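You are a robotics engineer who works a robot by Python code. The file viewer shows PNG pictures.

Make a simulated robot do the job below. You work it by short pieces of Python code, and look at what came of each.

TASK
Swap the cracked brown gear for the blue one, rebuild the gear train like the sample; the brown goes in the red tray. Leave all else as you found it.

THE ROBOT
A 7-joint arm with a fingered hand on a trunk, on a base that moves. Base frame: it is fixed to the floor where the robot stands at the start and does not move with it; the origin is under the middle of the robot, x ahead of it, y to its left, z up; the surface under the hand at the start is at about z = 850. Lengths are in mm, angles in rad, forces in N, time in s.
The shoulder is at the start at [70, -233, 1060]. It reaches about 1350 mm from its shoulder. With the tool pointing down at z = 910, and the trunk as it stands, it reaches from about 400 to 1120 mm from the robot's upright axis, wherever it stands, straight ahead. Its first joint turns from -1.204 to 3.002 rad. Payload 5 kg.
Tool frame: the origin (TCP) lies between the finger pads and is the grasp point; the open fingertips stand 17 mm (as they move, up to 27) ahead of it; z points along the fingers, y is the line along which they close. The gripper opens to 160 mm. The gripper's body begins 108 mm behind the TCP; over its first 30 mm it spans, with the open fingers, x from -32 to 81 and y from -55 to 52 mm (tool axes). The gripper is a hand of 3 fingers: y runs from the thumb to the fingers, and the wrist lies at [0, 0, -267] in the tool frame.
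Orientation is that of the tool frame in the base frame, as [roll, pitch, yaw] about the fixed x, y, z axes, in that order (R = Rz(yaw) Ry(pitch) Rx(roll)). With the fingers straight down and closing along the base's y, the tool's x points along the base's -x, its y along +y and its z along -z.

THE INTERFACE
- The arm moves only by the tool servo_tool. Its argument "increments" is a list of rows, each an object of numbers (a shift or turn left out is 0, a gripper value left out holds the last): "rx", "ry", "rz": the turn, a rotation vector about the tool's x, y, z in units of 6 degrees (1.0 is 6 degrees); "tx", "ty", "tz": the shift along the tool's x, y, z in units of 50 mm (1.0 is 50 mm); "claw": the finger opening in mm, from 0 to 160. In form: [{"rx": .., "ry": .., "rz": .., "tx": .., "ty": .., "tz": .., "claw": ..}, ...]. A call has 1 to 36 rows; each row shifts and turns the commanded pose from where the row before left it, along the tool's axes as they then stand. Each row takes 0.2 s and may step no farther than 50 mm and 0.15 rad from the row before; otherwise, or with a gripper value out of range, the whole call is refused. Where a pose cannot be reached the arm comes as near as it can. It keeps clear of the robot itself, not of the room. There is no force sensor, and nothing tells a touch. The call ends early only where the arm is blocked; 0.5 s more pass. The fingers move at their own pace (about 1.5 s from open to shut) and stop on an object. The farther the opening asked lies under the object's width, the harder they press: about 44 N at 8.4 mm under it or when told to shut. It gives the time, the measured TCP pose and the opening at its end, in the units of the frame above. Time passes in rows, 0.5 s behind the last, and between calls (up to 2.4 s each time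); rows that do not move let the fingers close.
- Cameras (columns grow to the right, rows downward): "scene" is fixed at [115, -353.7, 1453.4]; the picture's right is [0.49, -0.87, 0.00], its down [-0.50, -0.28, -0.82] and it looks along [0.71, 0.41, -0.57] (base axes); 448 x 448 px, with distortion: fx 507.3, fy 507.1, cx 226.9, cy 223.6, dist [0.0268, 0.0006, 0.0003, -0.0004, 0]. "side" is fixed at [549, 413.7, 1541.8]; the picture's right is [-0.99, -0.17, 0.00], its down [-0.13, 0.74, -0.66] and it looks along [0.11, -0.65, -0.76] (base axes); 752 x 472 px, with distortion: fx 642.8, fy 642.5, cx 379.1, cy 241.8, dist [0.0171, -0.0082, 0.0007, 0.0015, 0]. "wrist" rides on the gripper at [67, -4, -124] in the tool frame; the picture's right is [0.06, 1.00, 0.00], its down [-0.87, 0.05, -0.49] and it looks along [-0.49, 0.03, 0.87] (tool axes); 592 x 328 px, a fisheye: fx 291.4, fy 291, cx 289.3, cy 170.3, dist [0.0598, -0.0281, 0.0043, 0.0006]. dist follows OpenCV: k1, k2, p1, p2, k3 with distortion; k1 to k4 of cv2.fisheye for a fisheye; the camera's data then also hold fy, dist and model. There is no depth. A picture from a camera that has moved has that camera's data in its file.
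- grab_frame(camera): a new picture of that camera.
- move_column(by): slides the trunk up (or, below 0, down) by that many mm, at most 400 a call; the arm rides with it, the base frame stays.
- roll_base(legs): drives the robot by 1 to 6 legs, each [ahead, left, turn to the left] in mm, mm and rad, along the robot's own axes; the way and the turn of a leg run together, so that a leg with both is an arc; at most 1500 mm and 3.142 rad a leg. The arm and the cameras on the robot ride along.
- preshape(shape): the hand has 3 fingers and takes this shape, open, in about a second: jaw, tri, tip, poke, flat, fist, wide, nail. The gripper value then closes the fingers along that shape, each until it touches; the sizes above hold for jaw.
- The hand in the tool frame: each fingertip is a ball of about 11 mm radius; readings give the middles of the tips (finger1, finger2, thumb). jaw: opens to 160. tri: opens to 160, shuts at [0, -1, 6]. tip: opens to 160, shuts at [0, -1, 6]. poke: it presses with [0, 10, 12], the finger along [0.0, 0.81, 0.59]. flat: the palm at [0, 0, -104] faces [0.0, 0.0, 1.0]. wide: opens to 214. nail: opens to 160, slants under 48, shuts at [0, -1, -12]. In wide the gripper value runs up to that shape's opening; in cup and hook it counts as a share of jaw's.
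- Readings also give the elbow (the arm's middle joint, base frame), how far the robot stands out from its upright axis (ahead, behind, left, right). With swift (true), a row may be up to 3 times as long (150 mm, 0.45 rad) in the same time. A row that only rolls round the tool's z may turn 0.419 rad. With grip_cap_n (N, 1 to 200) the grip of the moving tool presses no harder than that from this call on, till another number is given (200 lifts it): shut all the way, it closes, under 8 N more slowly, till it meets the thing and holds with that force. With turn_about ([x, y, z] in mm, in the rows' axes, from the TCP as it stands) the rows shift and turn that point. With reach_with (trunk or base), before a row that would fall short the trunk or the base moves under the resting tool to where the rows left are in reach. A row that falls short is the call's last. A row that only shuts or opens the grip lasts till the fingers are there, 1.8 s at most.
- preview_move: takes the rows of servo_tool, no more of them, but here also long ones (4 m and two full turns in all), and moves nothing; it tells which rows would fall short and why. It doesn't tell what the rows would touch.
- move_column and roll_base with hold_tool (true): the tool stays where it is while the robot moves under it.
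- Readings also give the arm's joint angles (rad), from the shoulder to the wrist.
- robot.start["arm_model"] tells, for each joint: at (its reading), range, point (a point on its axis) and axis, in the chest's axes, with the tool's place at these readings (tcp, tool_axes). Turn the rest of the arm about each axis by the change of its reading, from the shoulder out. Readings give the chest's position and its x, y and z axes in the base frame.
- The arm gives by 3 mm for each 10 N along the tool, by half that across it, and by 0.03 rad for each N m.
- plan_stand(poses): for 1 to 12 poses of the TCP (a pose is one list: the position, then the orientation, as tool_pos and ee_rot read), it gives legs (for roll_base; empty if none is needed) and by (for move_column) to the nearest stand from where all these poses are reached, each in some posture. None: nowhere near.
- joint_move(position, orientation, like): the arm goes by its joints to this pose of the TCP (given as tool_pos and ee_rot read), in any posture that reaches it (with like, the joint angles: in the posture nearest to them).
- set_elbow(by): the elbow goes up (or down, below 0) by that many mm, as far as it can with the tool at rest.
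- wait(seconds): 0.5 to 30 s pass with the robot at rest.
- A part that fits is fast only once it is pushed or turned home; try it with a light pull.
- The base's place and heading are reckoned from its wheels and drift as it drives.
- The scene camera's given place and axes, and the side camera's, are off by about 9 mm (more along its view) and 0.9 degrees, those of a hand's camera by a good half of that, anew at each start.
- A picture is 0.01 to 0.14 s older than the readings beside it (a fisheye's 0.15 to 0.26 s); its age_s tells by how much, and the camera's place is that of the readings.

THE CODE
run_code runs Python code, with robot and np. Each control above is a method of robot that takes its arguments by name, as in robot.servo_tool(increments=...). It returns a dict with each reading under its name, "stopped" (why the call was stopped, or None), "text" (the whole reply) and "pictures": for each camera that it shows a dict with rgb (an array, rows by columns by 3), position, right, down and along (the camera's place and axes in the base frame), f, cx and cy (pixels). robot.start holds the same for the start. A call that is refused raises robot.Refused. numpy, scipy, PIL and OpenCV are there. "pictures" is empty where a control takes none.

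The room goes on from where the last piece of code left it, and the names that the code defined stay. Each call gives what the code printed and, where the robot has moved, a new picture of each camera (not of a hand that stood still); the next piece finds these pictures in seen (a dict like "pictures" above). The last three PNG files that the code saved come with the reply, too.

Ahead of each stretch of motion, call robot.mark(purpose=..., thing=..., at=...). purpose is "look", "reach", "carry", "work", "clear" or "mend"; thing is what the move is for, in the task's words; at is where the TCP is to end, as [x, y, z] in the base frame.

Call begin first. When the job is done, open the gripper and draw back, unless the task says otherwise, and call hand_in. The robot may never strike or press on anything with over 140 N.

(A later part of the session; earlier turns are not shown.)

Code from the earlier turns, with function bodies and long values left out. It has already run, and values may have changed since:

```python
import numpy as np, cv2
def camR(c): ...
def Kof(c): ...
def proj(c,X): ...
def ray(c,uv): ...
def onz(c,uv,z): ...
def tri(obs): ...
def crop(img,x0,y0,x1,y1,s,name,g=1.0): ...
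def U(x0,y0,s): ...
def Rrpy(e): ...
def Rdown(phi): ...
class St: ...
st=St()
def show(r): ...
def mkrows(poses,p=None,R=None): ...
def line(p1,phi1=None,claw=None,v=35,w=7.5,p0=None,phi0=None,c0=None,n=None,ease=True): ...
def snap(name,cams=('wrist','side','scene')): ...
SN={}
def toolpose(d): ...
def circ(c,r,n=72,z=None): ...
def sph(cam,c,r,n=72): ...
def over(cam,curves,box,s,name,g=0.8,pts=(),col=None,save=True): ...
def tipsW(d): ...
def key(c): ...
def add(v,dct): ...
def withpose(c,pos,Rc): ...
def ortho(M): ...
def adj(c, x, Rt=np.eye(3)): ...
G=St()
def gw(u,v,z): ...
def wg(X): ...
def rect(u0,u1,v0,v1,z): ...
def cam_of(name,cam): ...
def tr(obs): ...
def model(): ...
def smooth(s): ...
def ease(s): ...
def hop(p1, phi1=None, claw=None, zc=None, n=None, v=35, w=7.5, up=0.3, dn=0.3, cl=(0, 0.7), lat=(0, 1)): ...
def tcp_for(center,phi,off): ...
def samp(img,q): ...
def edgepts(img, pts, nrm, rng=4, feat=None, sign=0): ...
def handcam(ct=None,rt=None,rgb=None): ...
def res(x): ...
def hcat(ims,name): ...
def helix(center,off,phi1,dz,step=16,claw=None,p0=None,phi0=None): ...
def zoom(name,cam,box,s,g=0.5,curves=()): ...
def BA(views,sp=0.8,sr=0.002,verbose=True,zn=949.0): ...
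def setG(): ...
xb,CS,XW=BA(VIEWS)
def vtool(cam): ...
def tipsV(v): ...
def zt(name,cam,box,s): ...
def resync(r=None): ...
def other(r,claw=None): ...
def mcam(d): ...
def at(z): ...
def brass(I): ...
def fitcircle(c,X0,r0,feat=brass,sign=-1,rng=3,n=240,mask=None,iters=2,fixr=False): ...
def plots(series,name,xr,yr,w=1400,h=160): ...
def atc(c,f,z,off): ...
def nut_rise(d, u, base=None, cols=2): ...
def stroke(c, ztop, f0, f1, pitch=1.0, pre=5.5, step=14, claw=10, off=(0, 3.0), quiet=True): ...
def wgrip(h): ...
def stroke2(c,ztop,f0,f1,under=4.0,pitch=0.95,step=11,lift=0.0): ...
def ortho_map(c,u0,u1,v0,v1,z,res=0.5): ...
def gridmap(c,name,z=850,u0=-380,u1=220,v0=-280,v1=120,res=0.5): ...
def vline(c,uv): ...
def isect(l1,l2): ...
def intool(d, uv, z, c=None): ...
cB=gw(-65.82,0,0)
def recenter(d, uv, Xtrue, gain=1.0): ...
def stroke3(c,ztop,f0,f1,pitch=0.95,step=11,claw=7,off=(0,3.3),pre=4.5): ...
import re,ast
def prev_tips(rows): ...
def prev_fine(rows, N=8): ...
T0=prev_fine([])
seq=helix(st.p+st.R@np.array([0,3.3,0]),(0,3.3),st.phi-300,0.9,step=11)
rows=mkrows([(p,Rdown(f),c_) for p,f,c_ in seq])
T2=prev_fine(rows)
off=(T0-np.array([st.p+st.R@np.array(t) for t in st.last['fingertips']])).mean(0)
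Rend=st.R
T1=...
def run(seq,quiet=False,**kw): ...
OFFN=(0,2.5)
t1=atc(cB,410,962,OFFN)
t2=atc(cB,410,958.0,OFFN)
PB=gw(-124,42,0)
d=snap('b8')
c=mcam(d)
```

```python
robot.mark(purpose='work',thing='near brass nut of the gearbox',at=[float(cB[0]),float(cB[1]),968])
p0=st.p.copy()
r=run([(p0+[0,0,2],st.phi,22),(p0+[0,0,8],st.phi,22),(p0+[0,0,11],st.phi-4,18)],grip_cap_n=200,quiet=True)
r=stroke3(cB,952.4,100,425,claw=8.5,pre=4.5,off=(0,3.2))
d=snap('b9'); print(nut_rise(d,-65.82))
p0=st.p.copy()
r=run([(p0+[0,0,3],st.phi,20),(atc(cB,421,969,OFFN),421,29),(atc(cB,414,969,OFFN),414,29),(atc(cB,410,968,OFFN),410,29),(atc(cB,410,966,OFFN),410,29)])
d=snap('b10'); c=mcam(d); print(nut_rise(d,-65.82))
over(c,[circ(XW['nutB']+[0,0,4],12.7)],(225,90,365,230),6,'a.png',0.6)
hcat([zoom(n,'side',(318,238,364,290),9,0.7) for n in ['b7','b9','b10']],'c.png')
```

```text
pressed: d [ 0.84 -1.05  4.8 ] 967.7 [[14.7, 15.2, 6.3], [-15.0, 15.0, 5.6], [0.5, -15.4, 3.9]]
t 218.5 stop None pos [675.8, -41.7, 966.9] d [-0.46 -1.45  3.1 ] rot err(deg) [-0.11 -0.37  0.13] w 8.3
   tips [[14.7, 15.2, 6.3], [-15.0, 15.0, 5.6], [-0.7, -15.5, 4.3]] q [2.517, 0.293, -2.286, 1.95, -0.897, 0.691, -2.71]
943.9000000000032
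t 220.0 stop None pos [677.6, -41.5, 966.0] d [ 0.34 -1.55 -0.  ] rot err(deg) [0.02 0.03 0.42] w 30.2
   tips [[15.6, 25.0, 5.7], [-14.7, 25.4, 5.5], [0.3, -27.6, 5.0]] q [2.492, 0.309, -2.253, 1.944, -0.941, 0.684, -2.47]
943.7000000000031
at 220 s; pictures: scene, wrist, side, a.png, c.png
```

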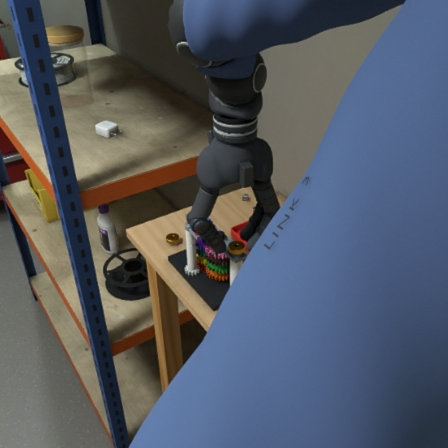

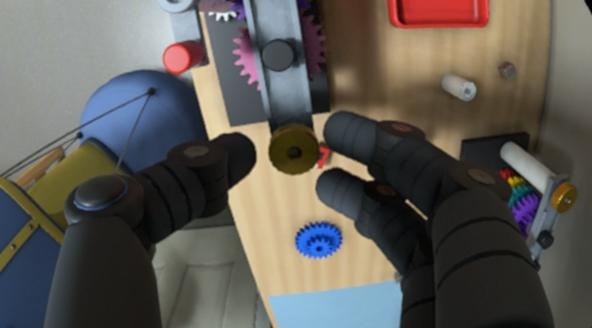

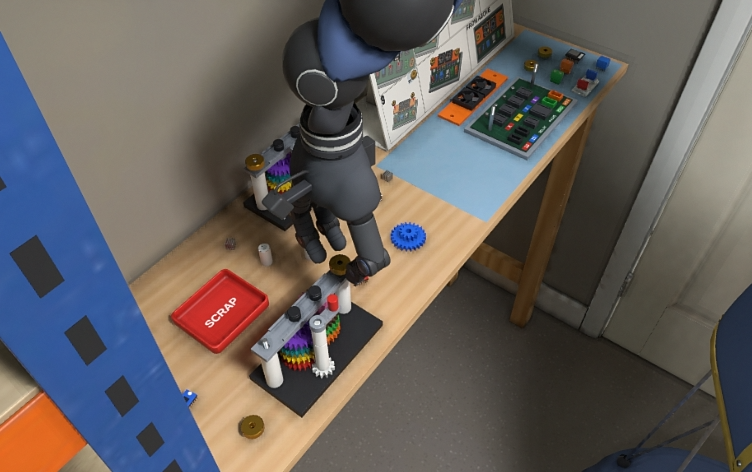

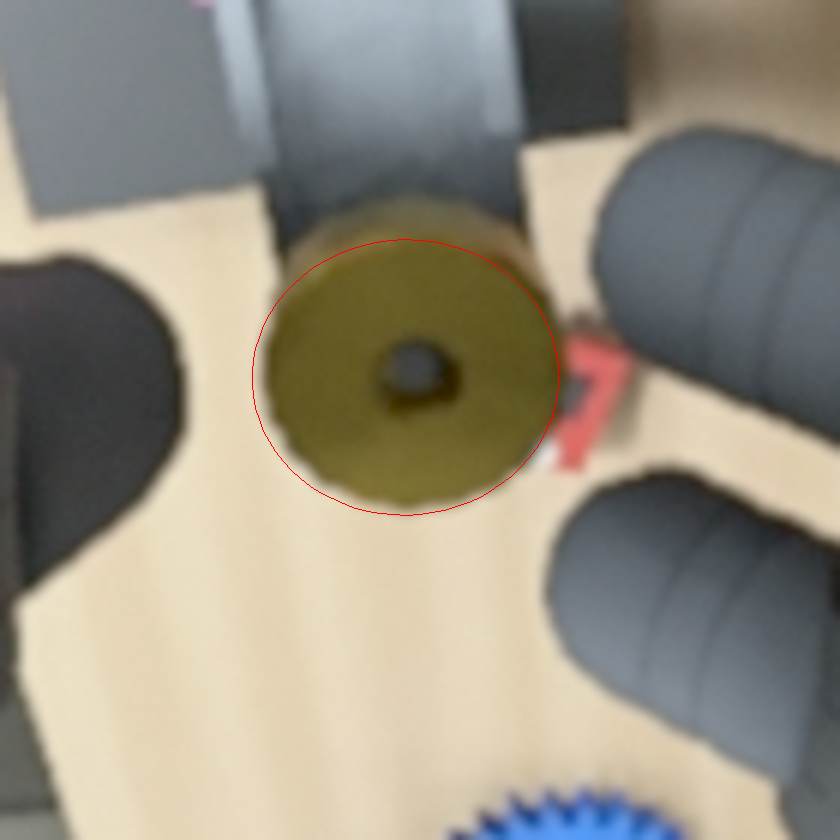

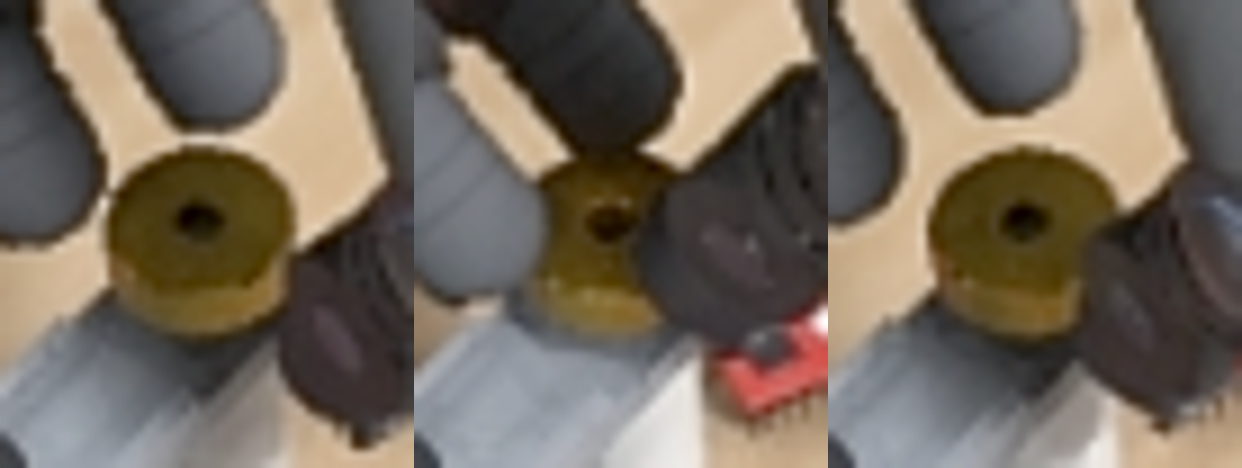

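```python
robot.mark(purpose='reach',thing='near brass nut of the gearbox',at=[float(cB[0]),float(cB[1]),955])
q=intool(SN['b10'],U(225,90,6)(415,372),952.3); print(q,vtool(mcam(SN['b10']))[0])
t2=st.p+st.R@np.array([q[0]*0.8,(q[1]-2.5)*0.8,0]); t2[2]=955.3
r=run([((st.p+t2)/2,410,28),(t2,410,28),(t2,410,28),(t2,410,16.5)],grip_cap_n=12)
d=snap('b11'); c=mcam(d)
i1=over(c,[sph(c,vtool(c)[0]+vtool(c)[1]@np.array(t),11) for t in d['r']['fingertips']],(225,90,365,230),5,'a.png',0.6,save=False)
robot.mark(purpose='carry',thing='near brass nut of the gearbox',at=[float(PB[0]),float(PB[1]),869])
r=run([(t2+[0,0,k],st.phi,None) for k in (1,2.5,4.5)])
d=snap('b12'); print(nut_rise(d,-65.82)); c=mcam(d)
i2=over(c,[sph(c,vtool(c)[0]+vtool(c)[1]@np.array(t),11) for t in d['r']['fingertips']],(225,90,365,230),5,'a.png',0.6,save=False)
hcat([i1,i2],'a.png')
hcat([zoom(n,'side',(318,238,364,290),10,0.7) for n in ['b11','b12']],'c.png')
```

```text
[ 0.05  2.82 14.4 ] [677.98 -39.75 966.69]
t 221.7 stop None pos [675.4, -40.9, 955.4] d [-2.06 -0.85  0.1 ] rot err(deg) [0.02 0.03 0.48] w 19.3
   tips [[14.6, 18.9, 4.2], [-14.7, 19.4, 5.6], [-0.5, -19.9, 4.0]] q [2.48, 0.311, -2.253, 1.953, -0.935, 0.667, -2.463]
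t 222.8 stop None pos [675.5, -39.6, 959.4] d [-1.96  0.45 -0.4 ] rot err(deg) [ 0.07 -0.01  0.42] w 18.1
   tips [[13.8, 18.7, 5.9], [-15.2, 18.4, 5.9], [0.5, -17.9, 4.3]] q [2.485, 0.311, -2.251, 1.951, -0.939, 0.672, -2.464]
948.6000000000042
at 223 s; pictures: scene, wrist, side, a.png, c.png
```

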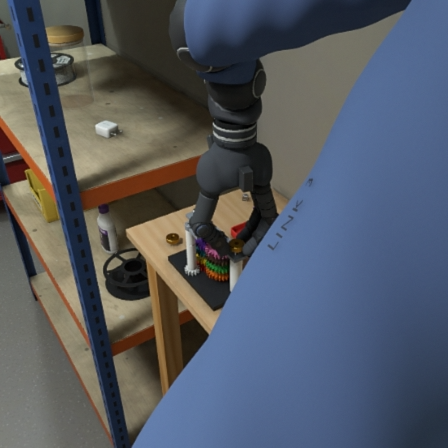

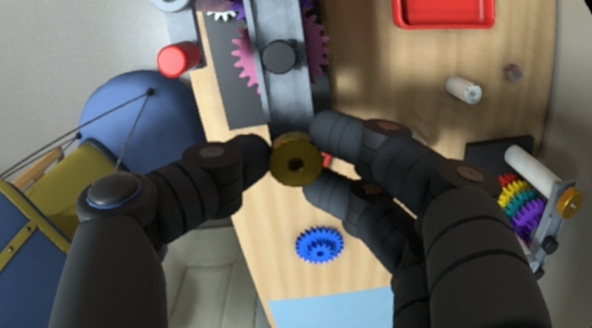

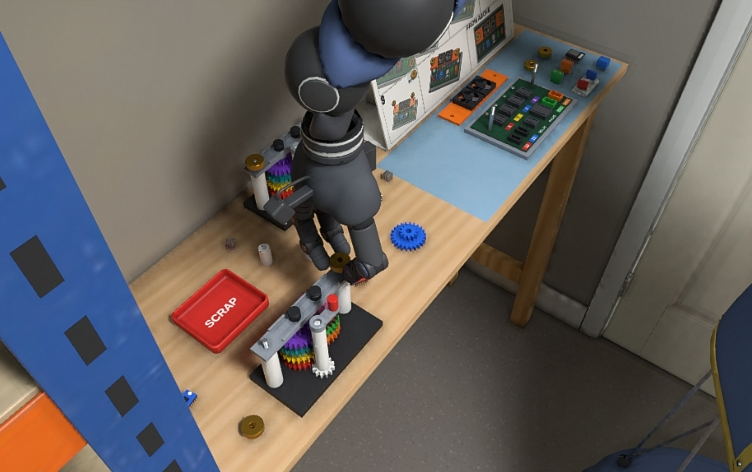

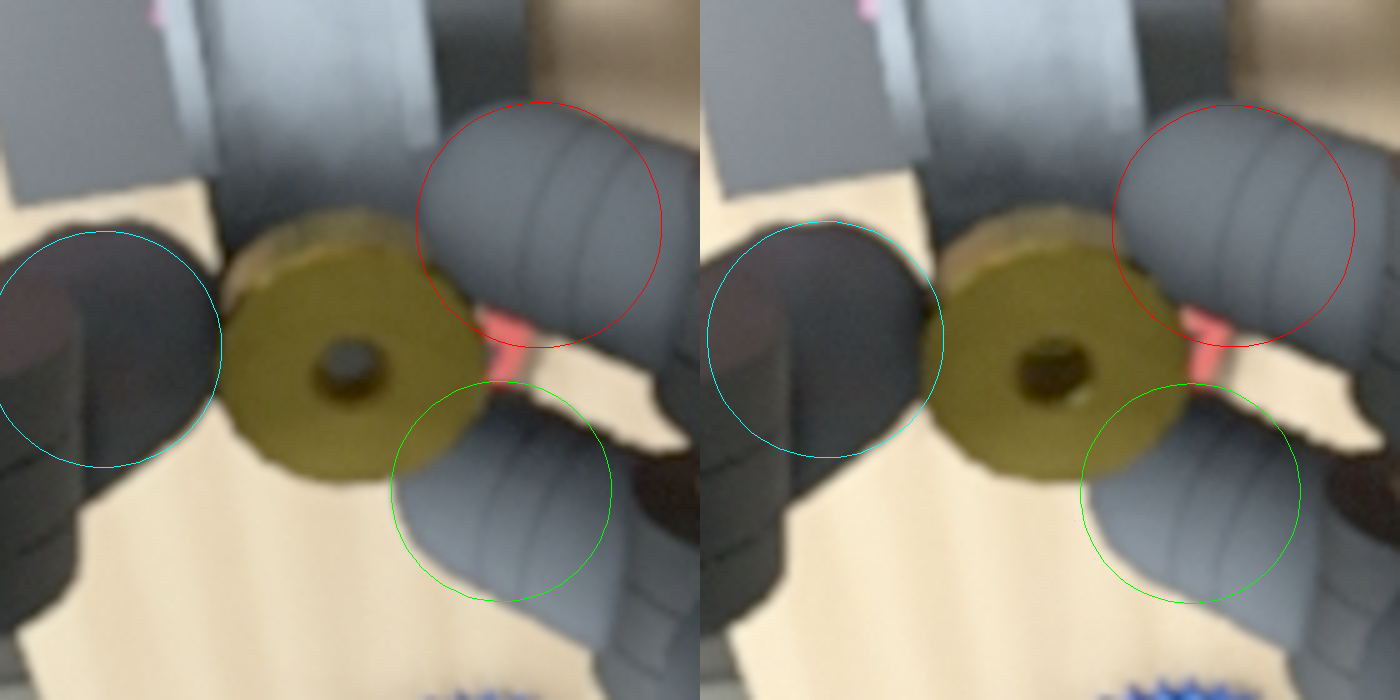

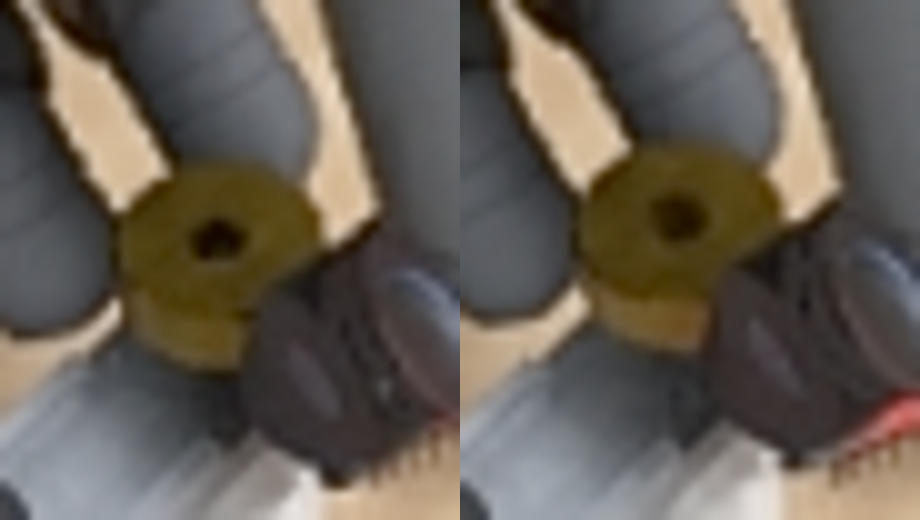

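```python
p0=st.p.copy(); tgt=atc(PB,410,873,(0,2.5))
seq=[(p0+[0,0,5],410,None),(p0+[0,0,12],410,None),(p0+[0,0,17],410,None)]
mid=tgt.copy(); mid[2]=968
seq+=line(mid,410,p0=p0+[0,0,17],n=4)[:-1]+line(tgt,410,p0=mid,n=6)+[(tgt-[0,0,4],410,None),(tgt-[0,0,6.5],410,None)]
r=run(seq)
d=snap('b13'); c=mcam(d)
i1=over(c,[],(225,90,365,230),5,'a.png',0.6,save=False)
p0=st.p.copy()
robot.mark(purpose='clear',thing='near brass nut of the gearbox',at=[float(v) for v in p0+[0,0,25]])
r=run([(p0+[0,0,0.5],410,28),(p0+[0,0,9],410,29),(p0+[0,0,25],410,29)],grip_cap_n=200)
d=snap('b14'); c=mcam(d)
i2=over(c,[circ(PB+[0,0,863],12.7)],(225,70,365,210),5,'a.png',0.6,save=False)
hcat([i1,i2],'a.png')
hcat([zoom('b14','side',(240,240,390,380),7,0.7)],'c.png')
```

```text
t 225.8 stop None pos [612.3, -73.3, 869.0] d [-1.26 -0.35  2.5 ] rot err(deg) [ 0.02 -0.06  0.48] w 17.4
   tips [[13.8, 18.7, 5.9], [-14.7, 19.5, 5.9], [0.0, -20.5, 3.6]] q [2.388, 0.407, -2.224, 2.157, -0.942, 0.464, -2.368]
t 227.5 stop None pos [613.3, -73.8, 891.5] d [-0.26 -0.85 -0.  ] rot err(deg) [ 0.07 -0.01  0.42] w 29.1
   tips [[15.4, 24.6, 7.5], [-15.4, 24.9, 7.1], [0.5, -26.9, 5.0]] q [2.414, 0.415, -2.208, 2.149, -0.96, 0.504, -2.377]
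at 228 s; pictures: scene, wrist, side, a.png, c.png
```

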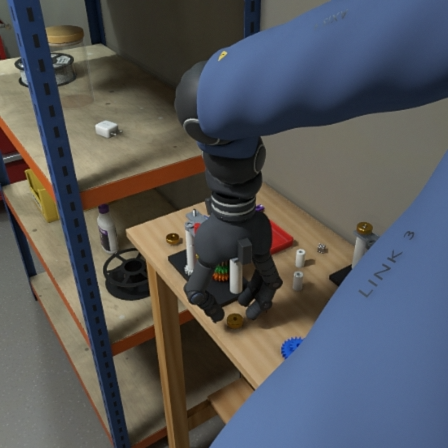

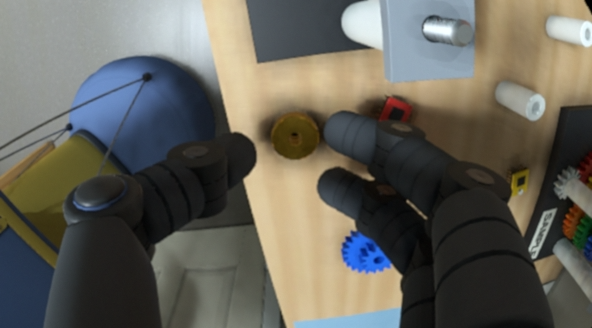

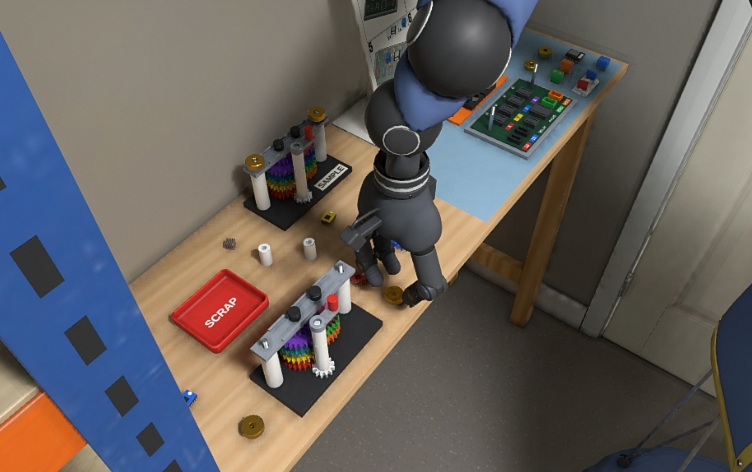

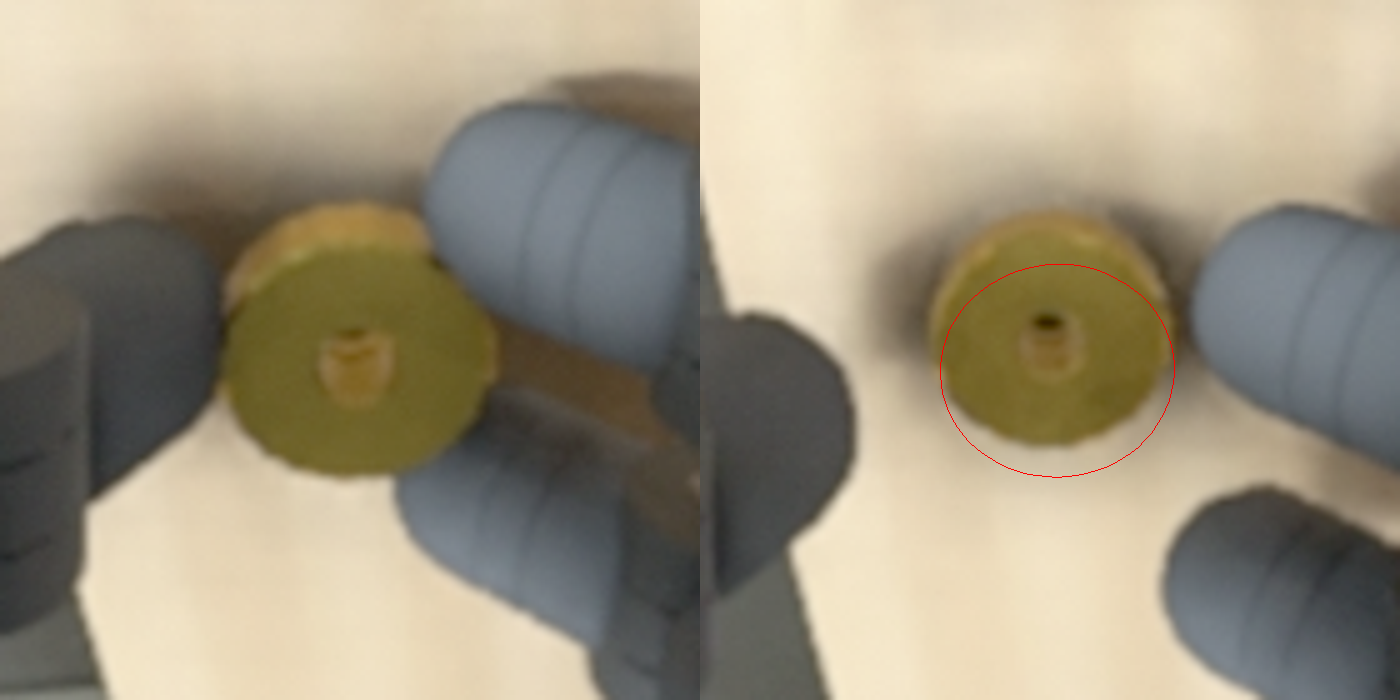

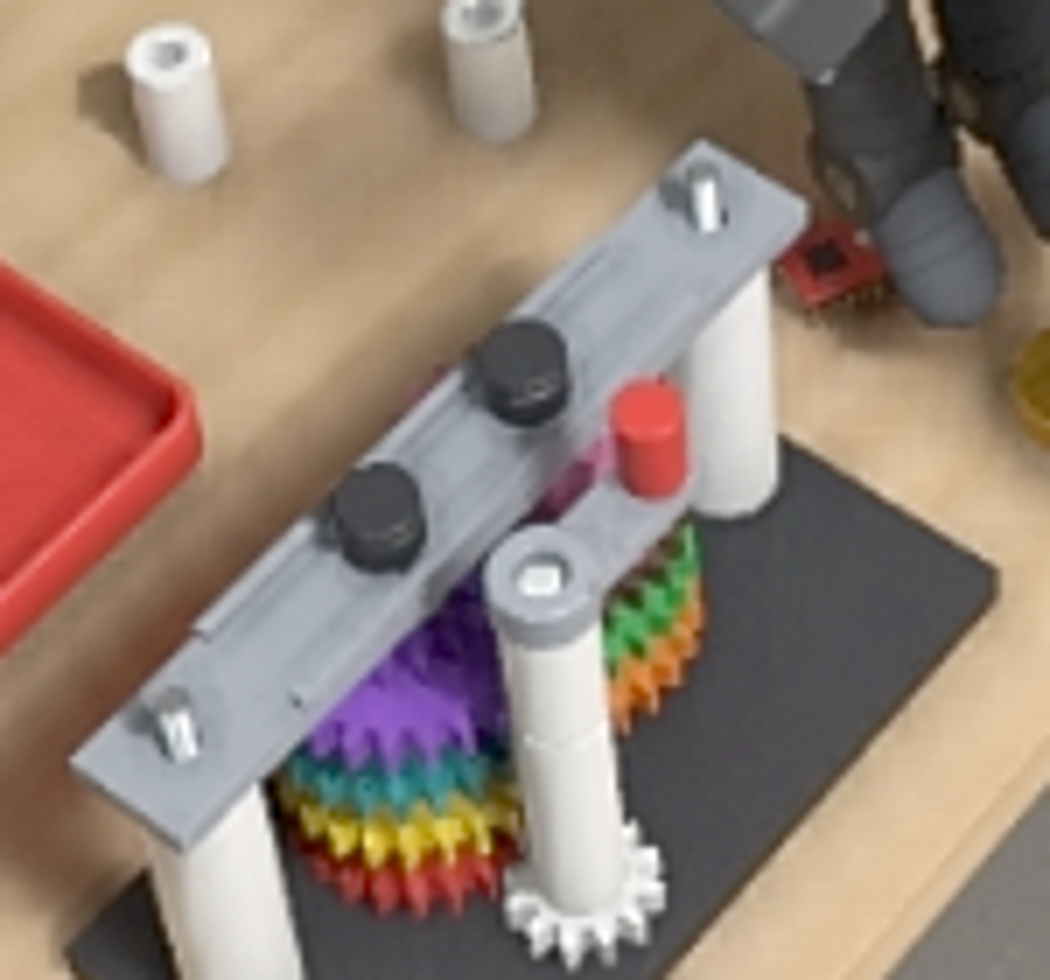

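```python
def rrect(u0,u1,v0,v1,z,r=8):
    pts=[]
    for (cu,cv,a0) in ((u1-r,v1-r,0),(u0+r,v1-r,90),(u0+r,v0+r,180),(u1-r,v0+r,270)):
        for a in np.radians(np.linspace(a0,a0+90,6)): pts.append(gw(cu+r*np.cos(a),cv+r*np.sin(a),z))
    pts.append(pts[0]); pts=np.array(pts)
    return np.concatenate([np.linspace(pts[i],pts[i+1],4) for i in range(len(pts)-1)])
tray=[rrect(-19,80,-173,-85,864),rrect(-19,80,-173,-85,850)]
i1=over(cam_of('s0','side'),tray,(165,262,278,358),6,'a.png',0.7,save=False,col=(0,255,255))
i2=over(cam_of('s0','scene'),tray,(225,208,300,265),9,'a.png',0.7,save=False,col=(0,255,255))
hcat([i1,i2],'a.png')
i1=over(cam_of('s2','wrist'),tray,(260,155,375,242),6,'a.png',0.7,save=False,col=(0,255,255))
i2=zoom('b14','wrist',(375,0,490,87),6,0.8)
hcat([i1,i2],'b.png')
hcat([zoom('s11','wrist',(105,128,160,178),11,0.5),zoom('s22','wrist',(258,205,313,290),8,0.5),zoom('a2','wrist',(425,65,475,120),9,0.5)],'c.png')
```

```text
at 228 s; pictures: a.png, b.png, c.png
```

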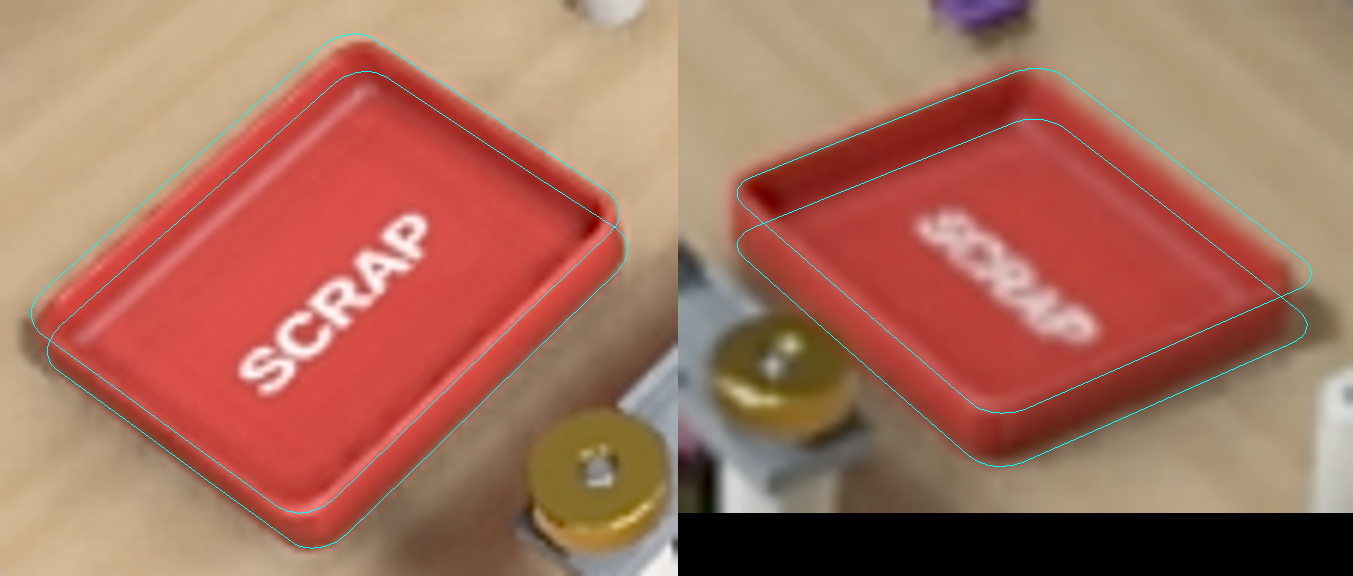

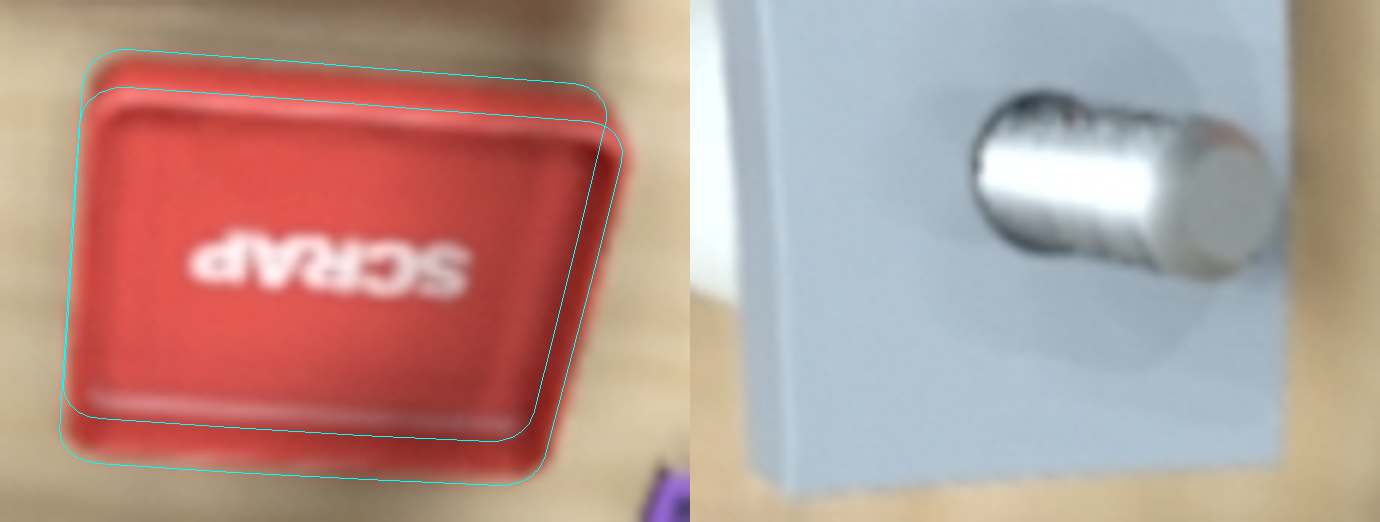

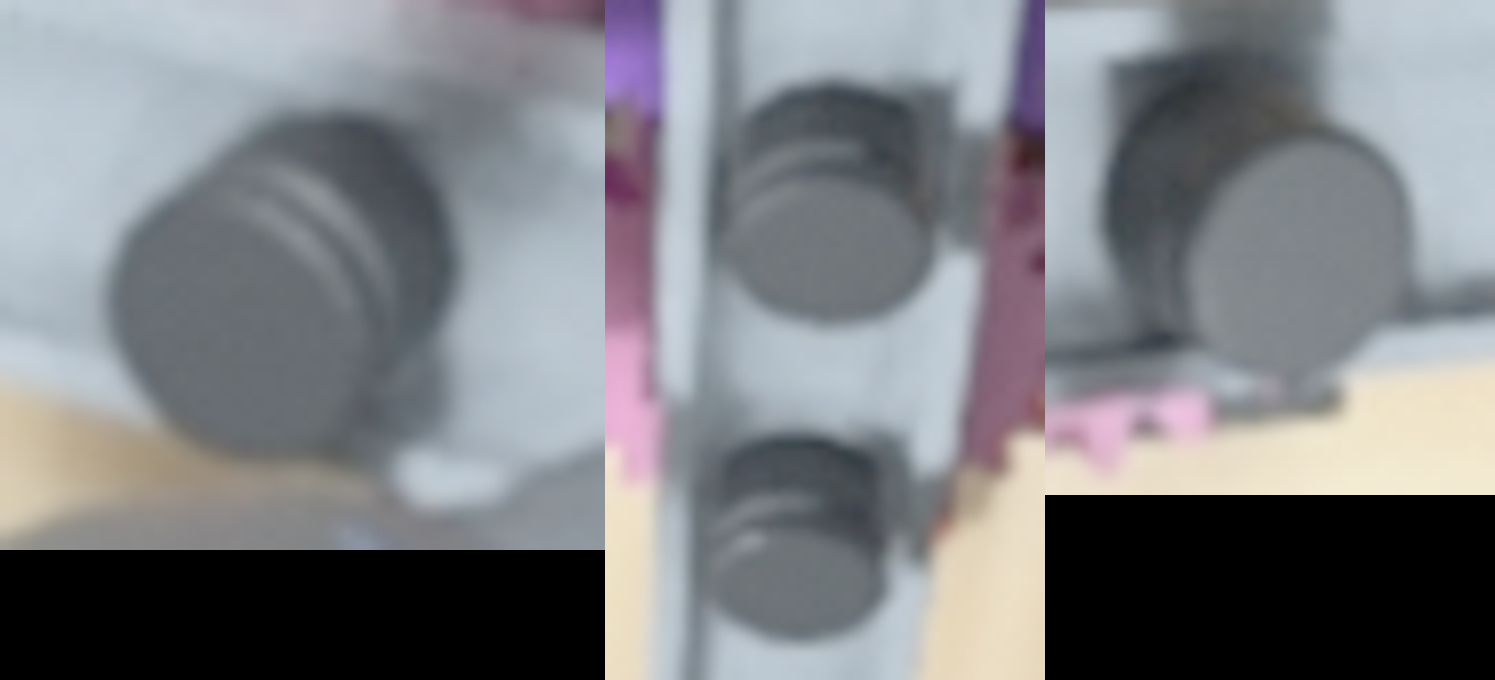

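```python
FB=G.ang+270
robot.mark(purpose='reach',thing='bridge of the gearbox',at=[float(G.o[0]),float(G.o[1]),936])
p0=st.p.copy(); OFFB=(0,-0.3)
tgt=atc(G.o,FB,985,OFFB)
seq=[(p0+[0,0,z],410,cw) for z,cw in ((22,29),(55,40),(88,70))]
pm=p0+[0,0,88]; n=12
for s in np.arange(1,n+1)/n:
    p=pm+(tgt-pm)*smooth(s*1.15); p[2]=pm[2]+(1012-pm[2])*ease(s/0.2)+(tgt[2]-1012)*smooth((s-0.65)/0.35)
    seq.append((p,410+(FB-410)*ease(s),min(160,70+s*200)))
seq.append((tgt,FB,160))
r=run(seq)
d=snap('c0'); c=mcam(d); print(vtool(c)[0])
def studs(z=949): return [circ(gw(s*65.82,0,z),2.0) for s in (1,-1)]
mdl=studs()+[rect(-78.3,78.3,-12,12,935.3),circ(gw(18.2,0,947),7),circ(gw(-18.2,0,947),7)]
over(c,mdl+[sph(c,vtool(c)[0]+vtool(c)[1]@np.array(t),11) for t in d['r']['fingertips']],(80,40,520,240),3,'a.png',0.7)
```

```text
t 231.0 stop None pos [710.5, 15.9, 985.0] d [ 1.74 -1.05 -0.  ] rot err(deg) [-0.08 -0.09  0.08] w 158.1
   tips [[14.4, 89.5, 6.7], [-14.7, 90.3, 6.3], [0.0, -91.9, 4.1]] q [2.349, 0.272, -2.049, 1.787, -1.175, 0.67, -1.204]
[709.2   17.29 985.56]
at 231 s; pictures: scene, wrist, side, a.png
```

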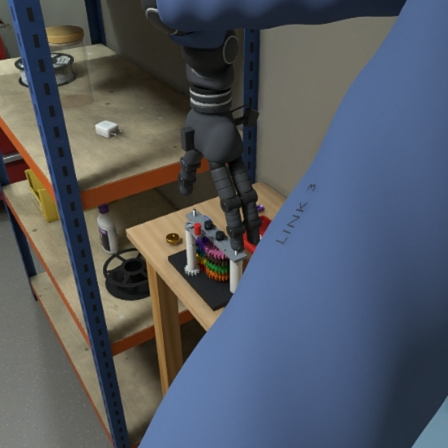

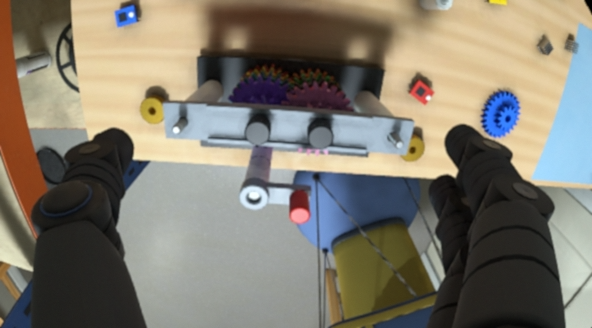

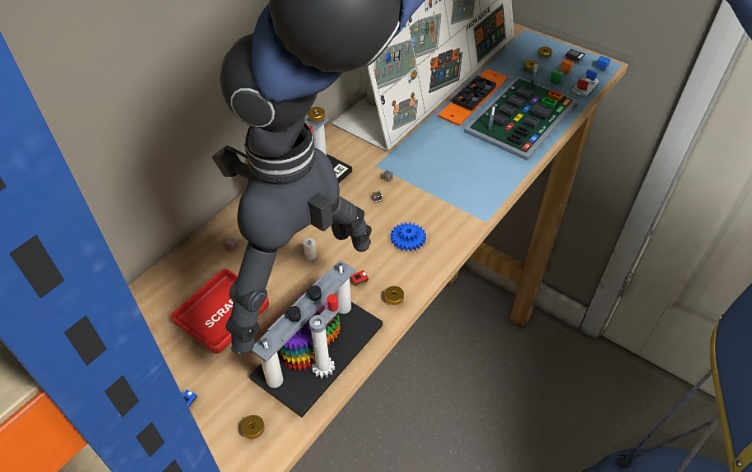

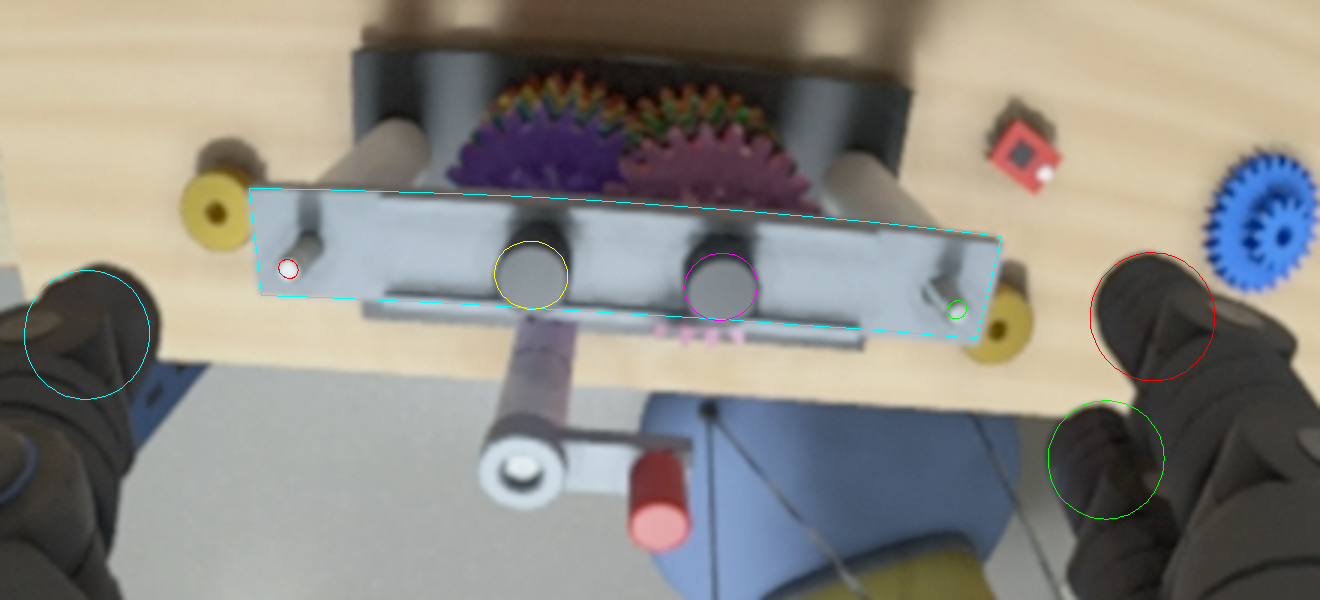

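```python
st.p[:2]=(st.p[:2]+vtool(mcam(SN['c0']))[0][:2])/2
tgt=atc(G.o,FB,936,(0,-0.25))
r=run(line(atc(G.o,FB,948,(0,-0.25)),n=4)+[(tgt+[0,0,z],FB,160) for z in (8,5,2,0)])
d=snap('c1'); c=mcam(d)
over(c,mdl+[sph(c,vtool(c)[0]+vtool(c)[1]@np.array(t),11) for t in d['r']['fingertips']],(80,60,520,260),3,'a.png',0.6)
if abs(r['tool_pos'][2]-936)<2:
    r=run([(tgt,FB,151)],grip_cap_n=25)
    d=snap('c2'); c=mcam(d)
    over(c,mdl+[sph(c,vtool(c)[0]+vtool(c)[1]@np.array(t),11) for t in d['r']['fingertips']],(80,60,520,260),3,'b.png',0.6)
hcat([zoom(d['name'],'side',(215,235,385,400),6,0.7)],'c.png')
```

```text
t 232.9 stop None pos [708.4, 17.5, 935.3] d [-0.38  0.58 -0.7 ] rot err(deg) [-0.08 -0.09  0.02] w 158.1
   tips [[14.4, 89.5, 6.7], [-14.7, 90.3, 6.3], [0.0, -91.9, 4.1]] q [2.297, 0.274, -2.066, 1.824, -1.133, 0.6, -1.164]
t 233.8 stop None pos [709.2, 16.0, 935.6] d [ 0.42 -0.92 -0.4 ] rot err(deg) [-0.08 -0.09  0.13] w 156.7
   tips [[15.2, 87.5, 6.7], [-14.9, 88.5, 7.4], [0.6, -88.6, 5.9]] q [2.299, 0.274, -2.066, 1.824, -1.133, 0.6, -1.166]
at 234 s; pictures: scene, wrist, side, a.png, b.png, c.png
```

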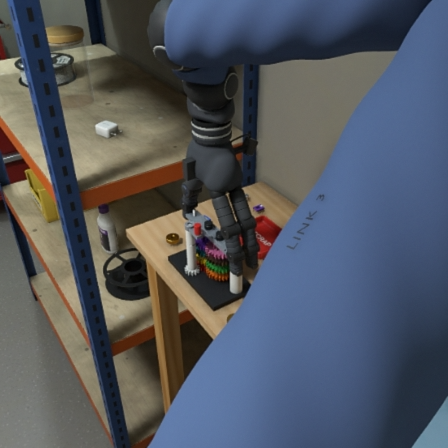

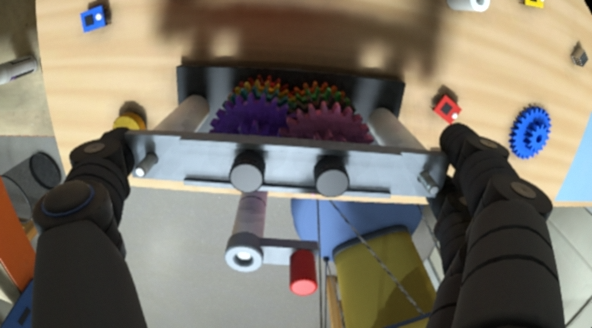

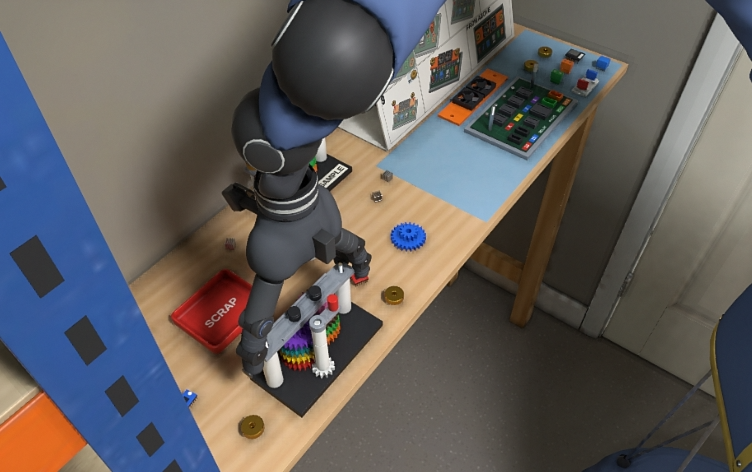

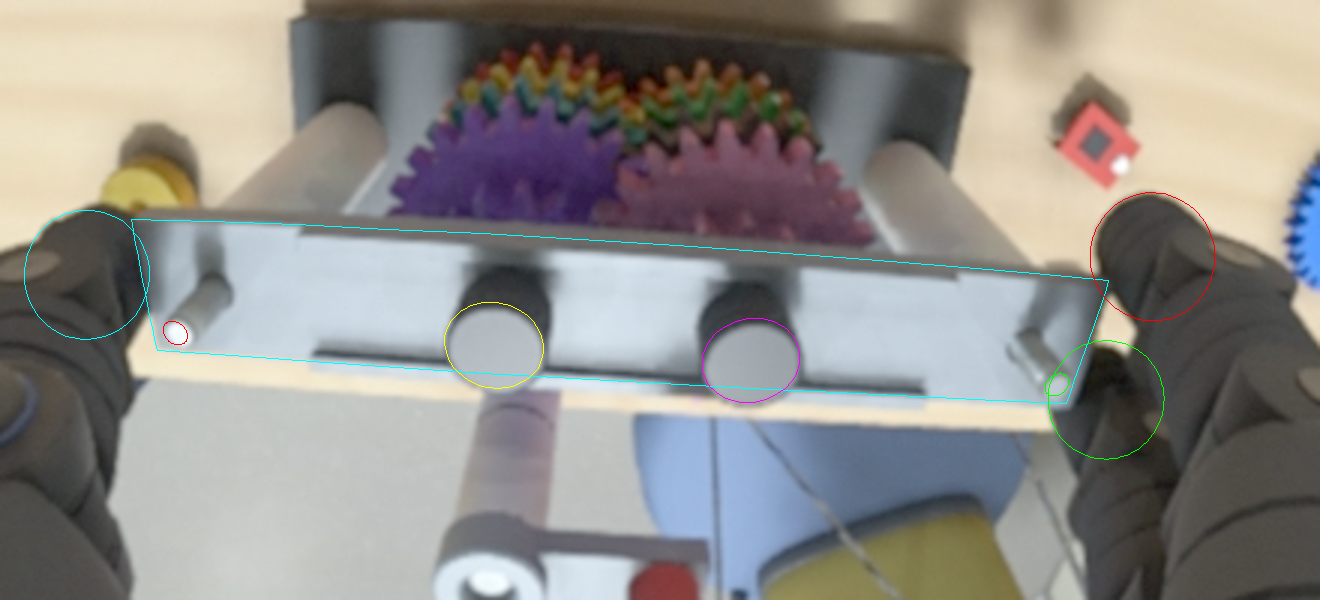

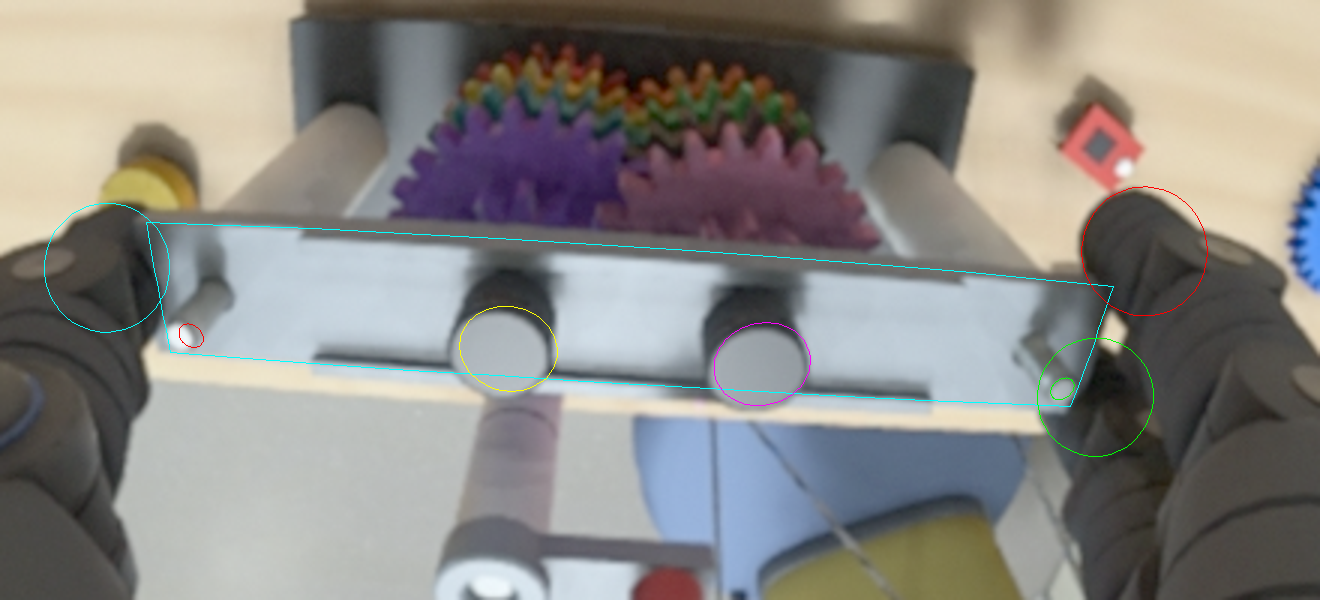

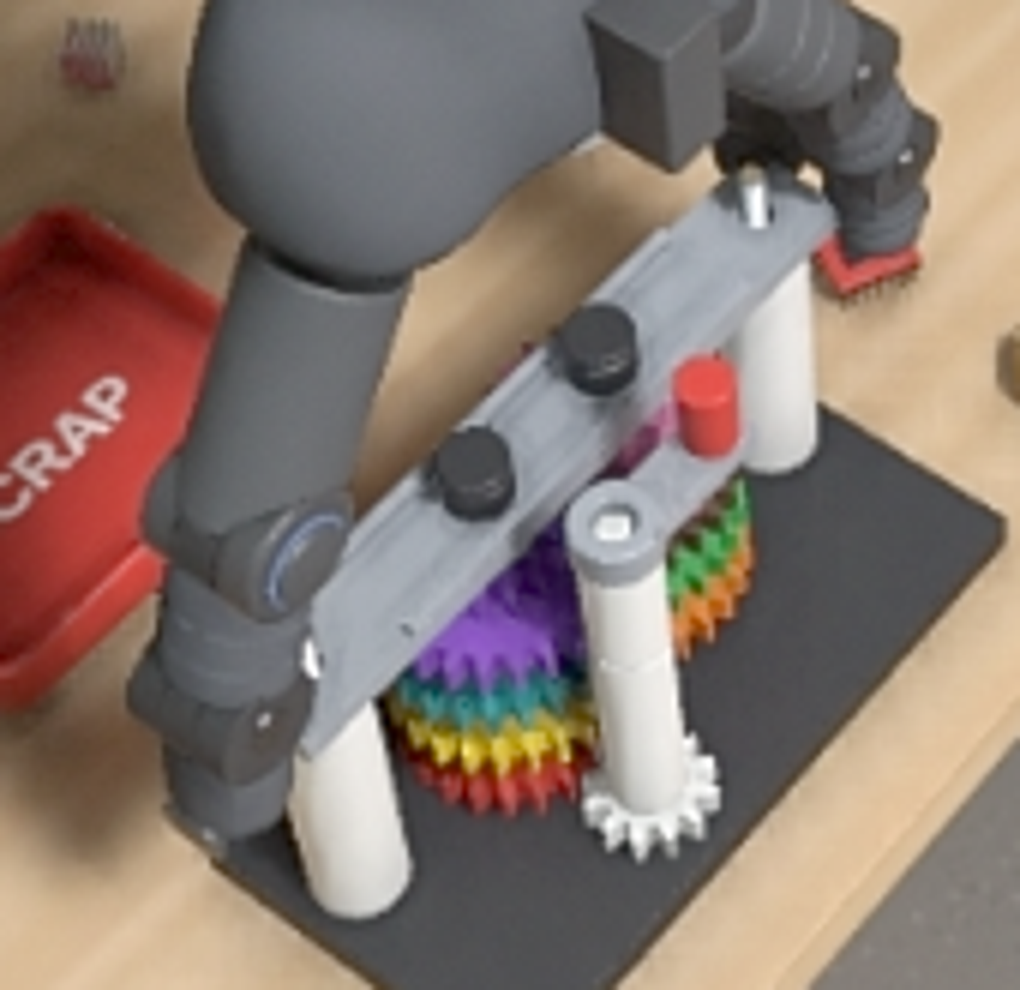

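```python
robot.mark(purpose='carry',thing='bridge of the gearbox, with its pins',at=[float(v) for v in gw(62,-143,872)])
p0=st.p.copy(); pBr=p0.copy()
r=run([(p0+[0,0,z],FB,None) for z in (1,2.5,4.5,7,9)])
d=snap('c3'); c=mcam(d)
over(c,studs(),(80,60,520,260),3,'b.png',0.6)
hcat([zoom(n,'side',(240,250,370,380),5,0.7) for n in ('c2','c3')],'c.png')
hcat([zoom(n,'scene',(170,195,260,305),7,0.7) for n in ('c2','c3')],'a.png')
```

```text
t 235.2 stop None pos [708.1, 17.1, 945.5] d [-0.68  0.18  0.5 ] rot err(deg) [-0.02 -0.12  0.31] w 156.5
   tips [[15.2, 87.5, 6.7], [-14.7, 86.7, 6.6], [0.6, -88.6, 5.9]] q [2.307, 0.276, -2.061, 1.82, -1.14, 0.613, -1.173]
at 235 s; pictures: scene, wrist, side, b.png, c.png, a.png
```

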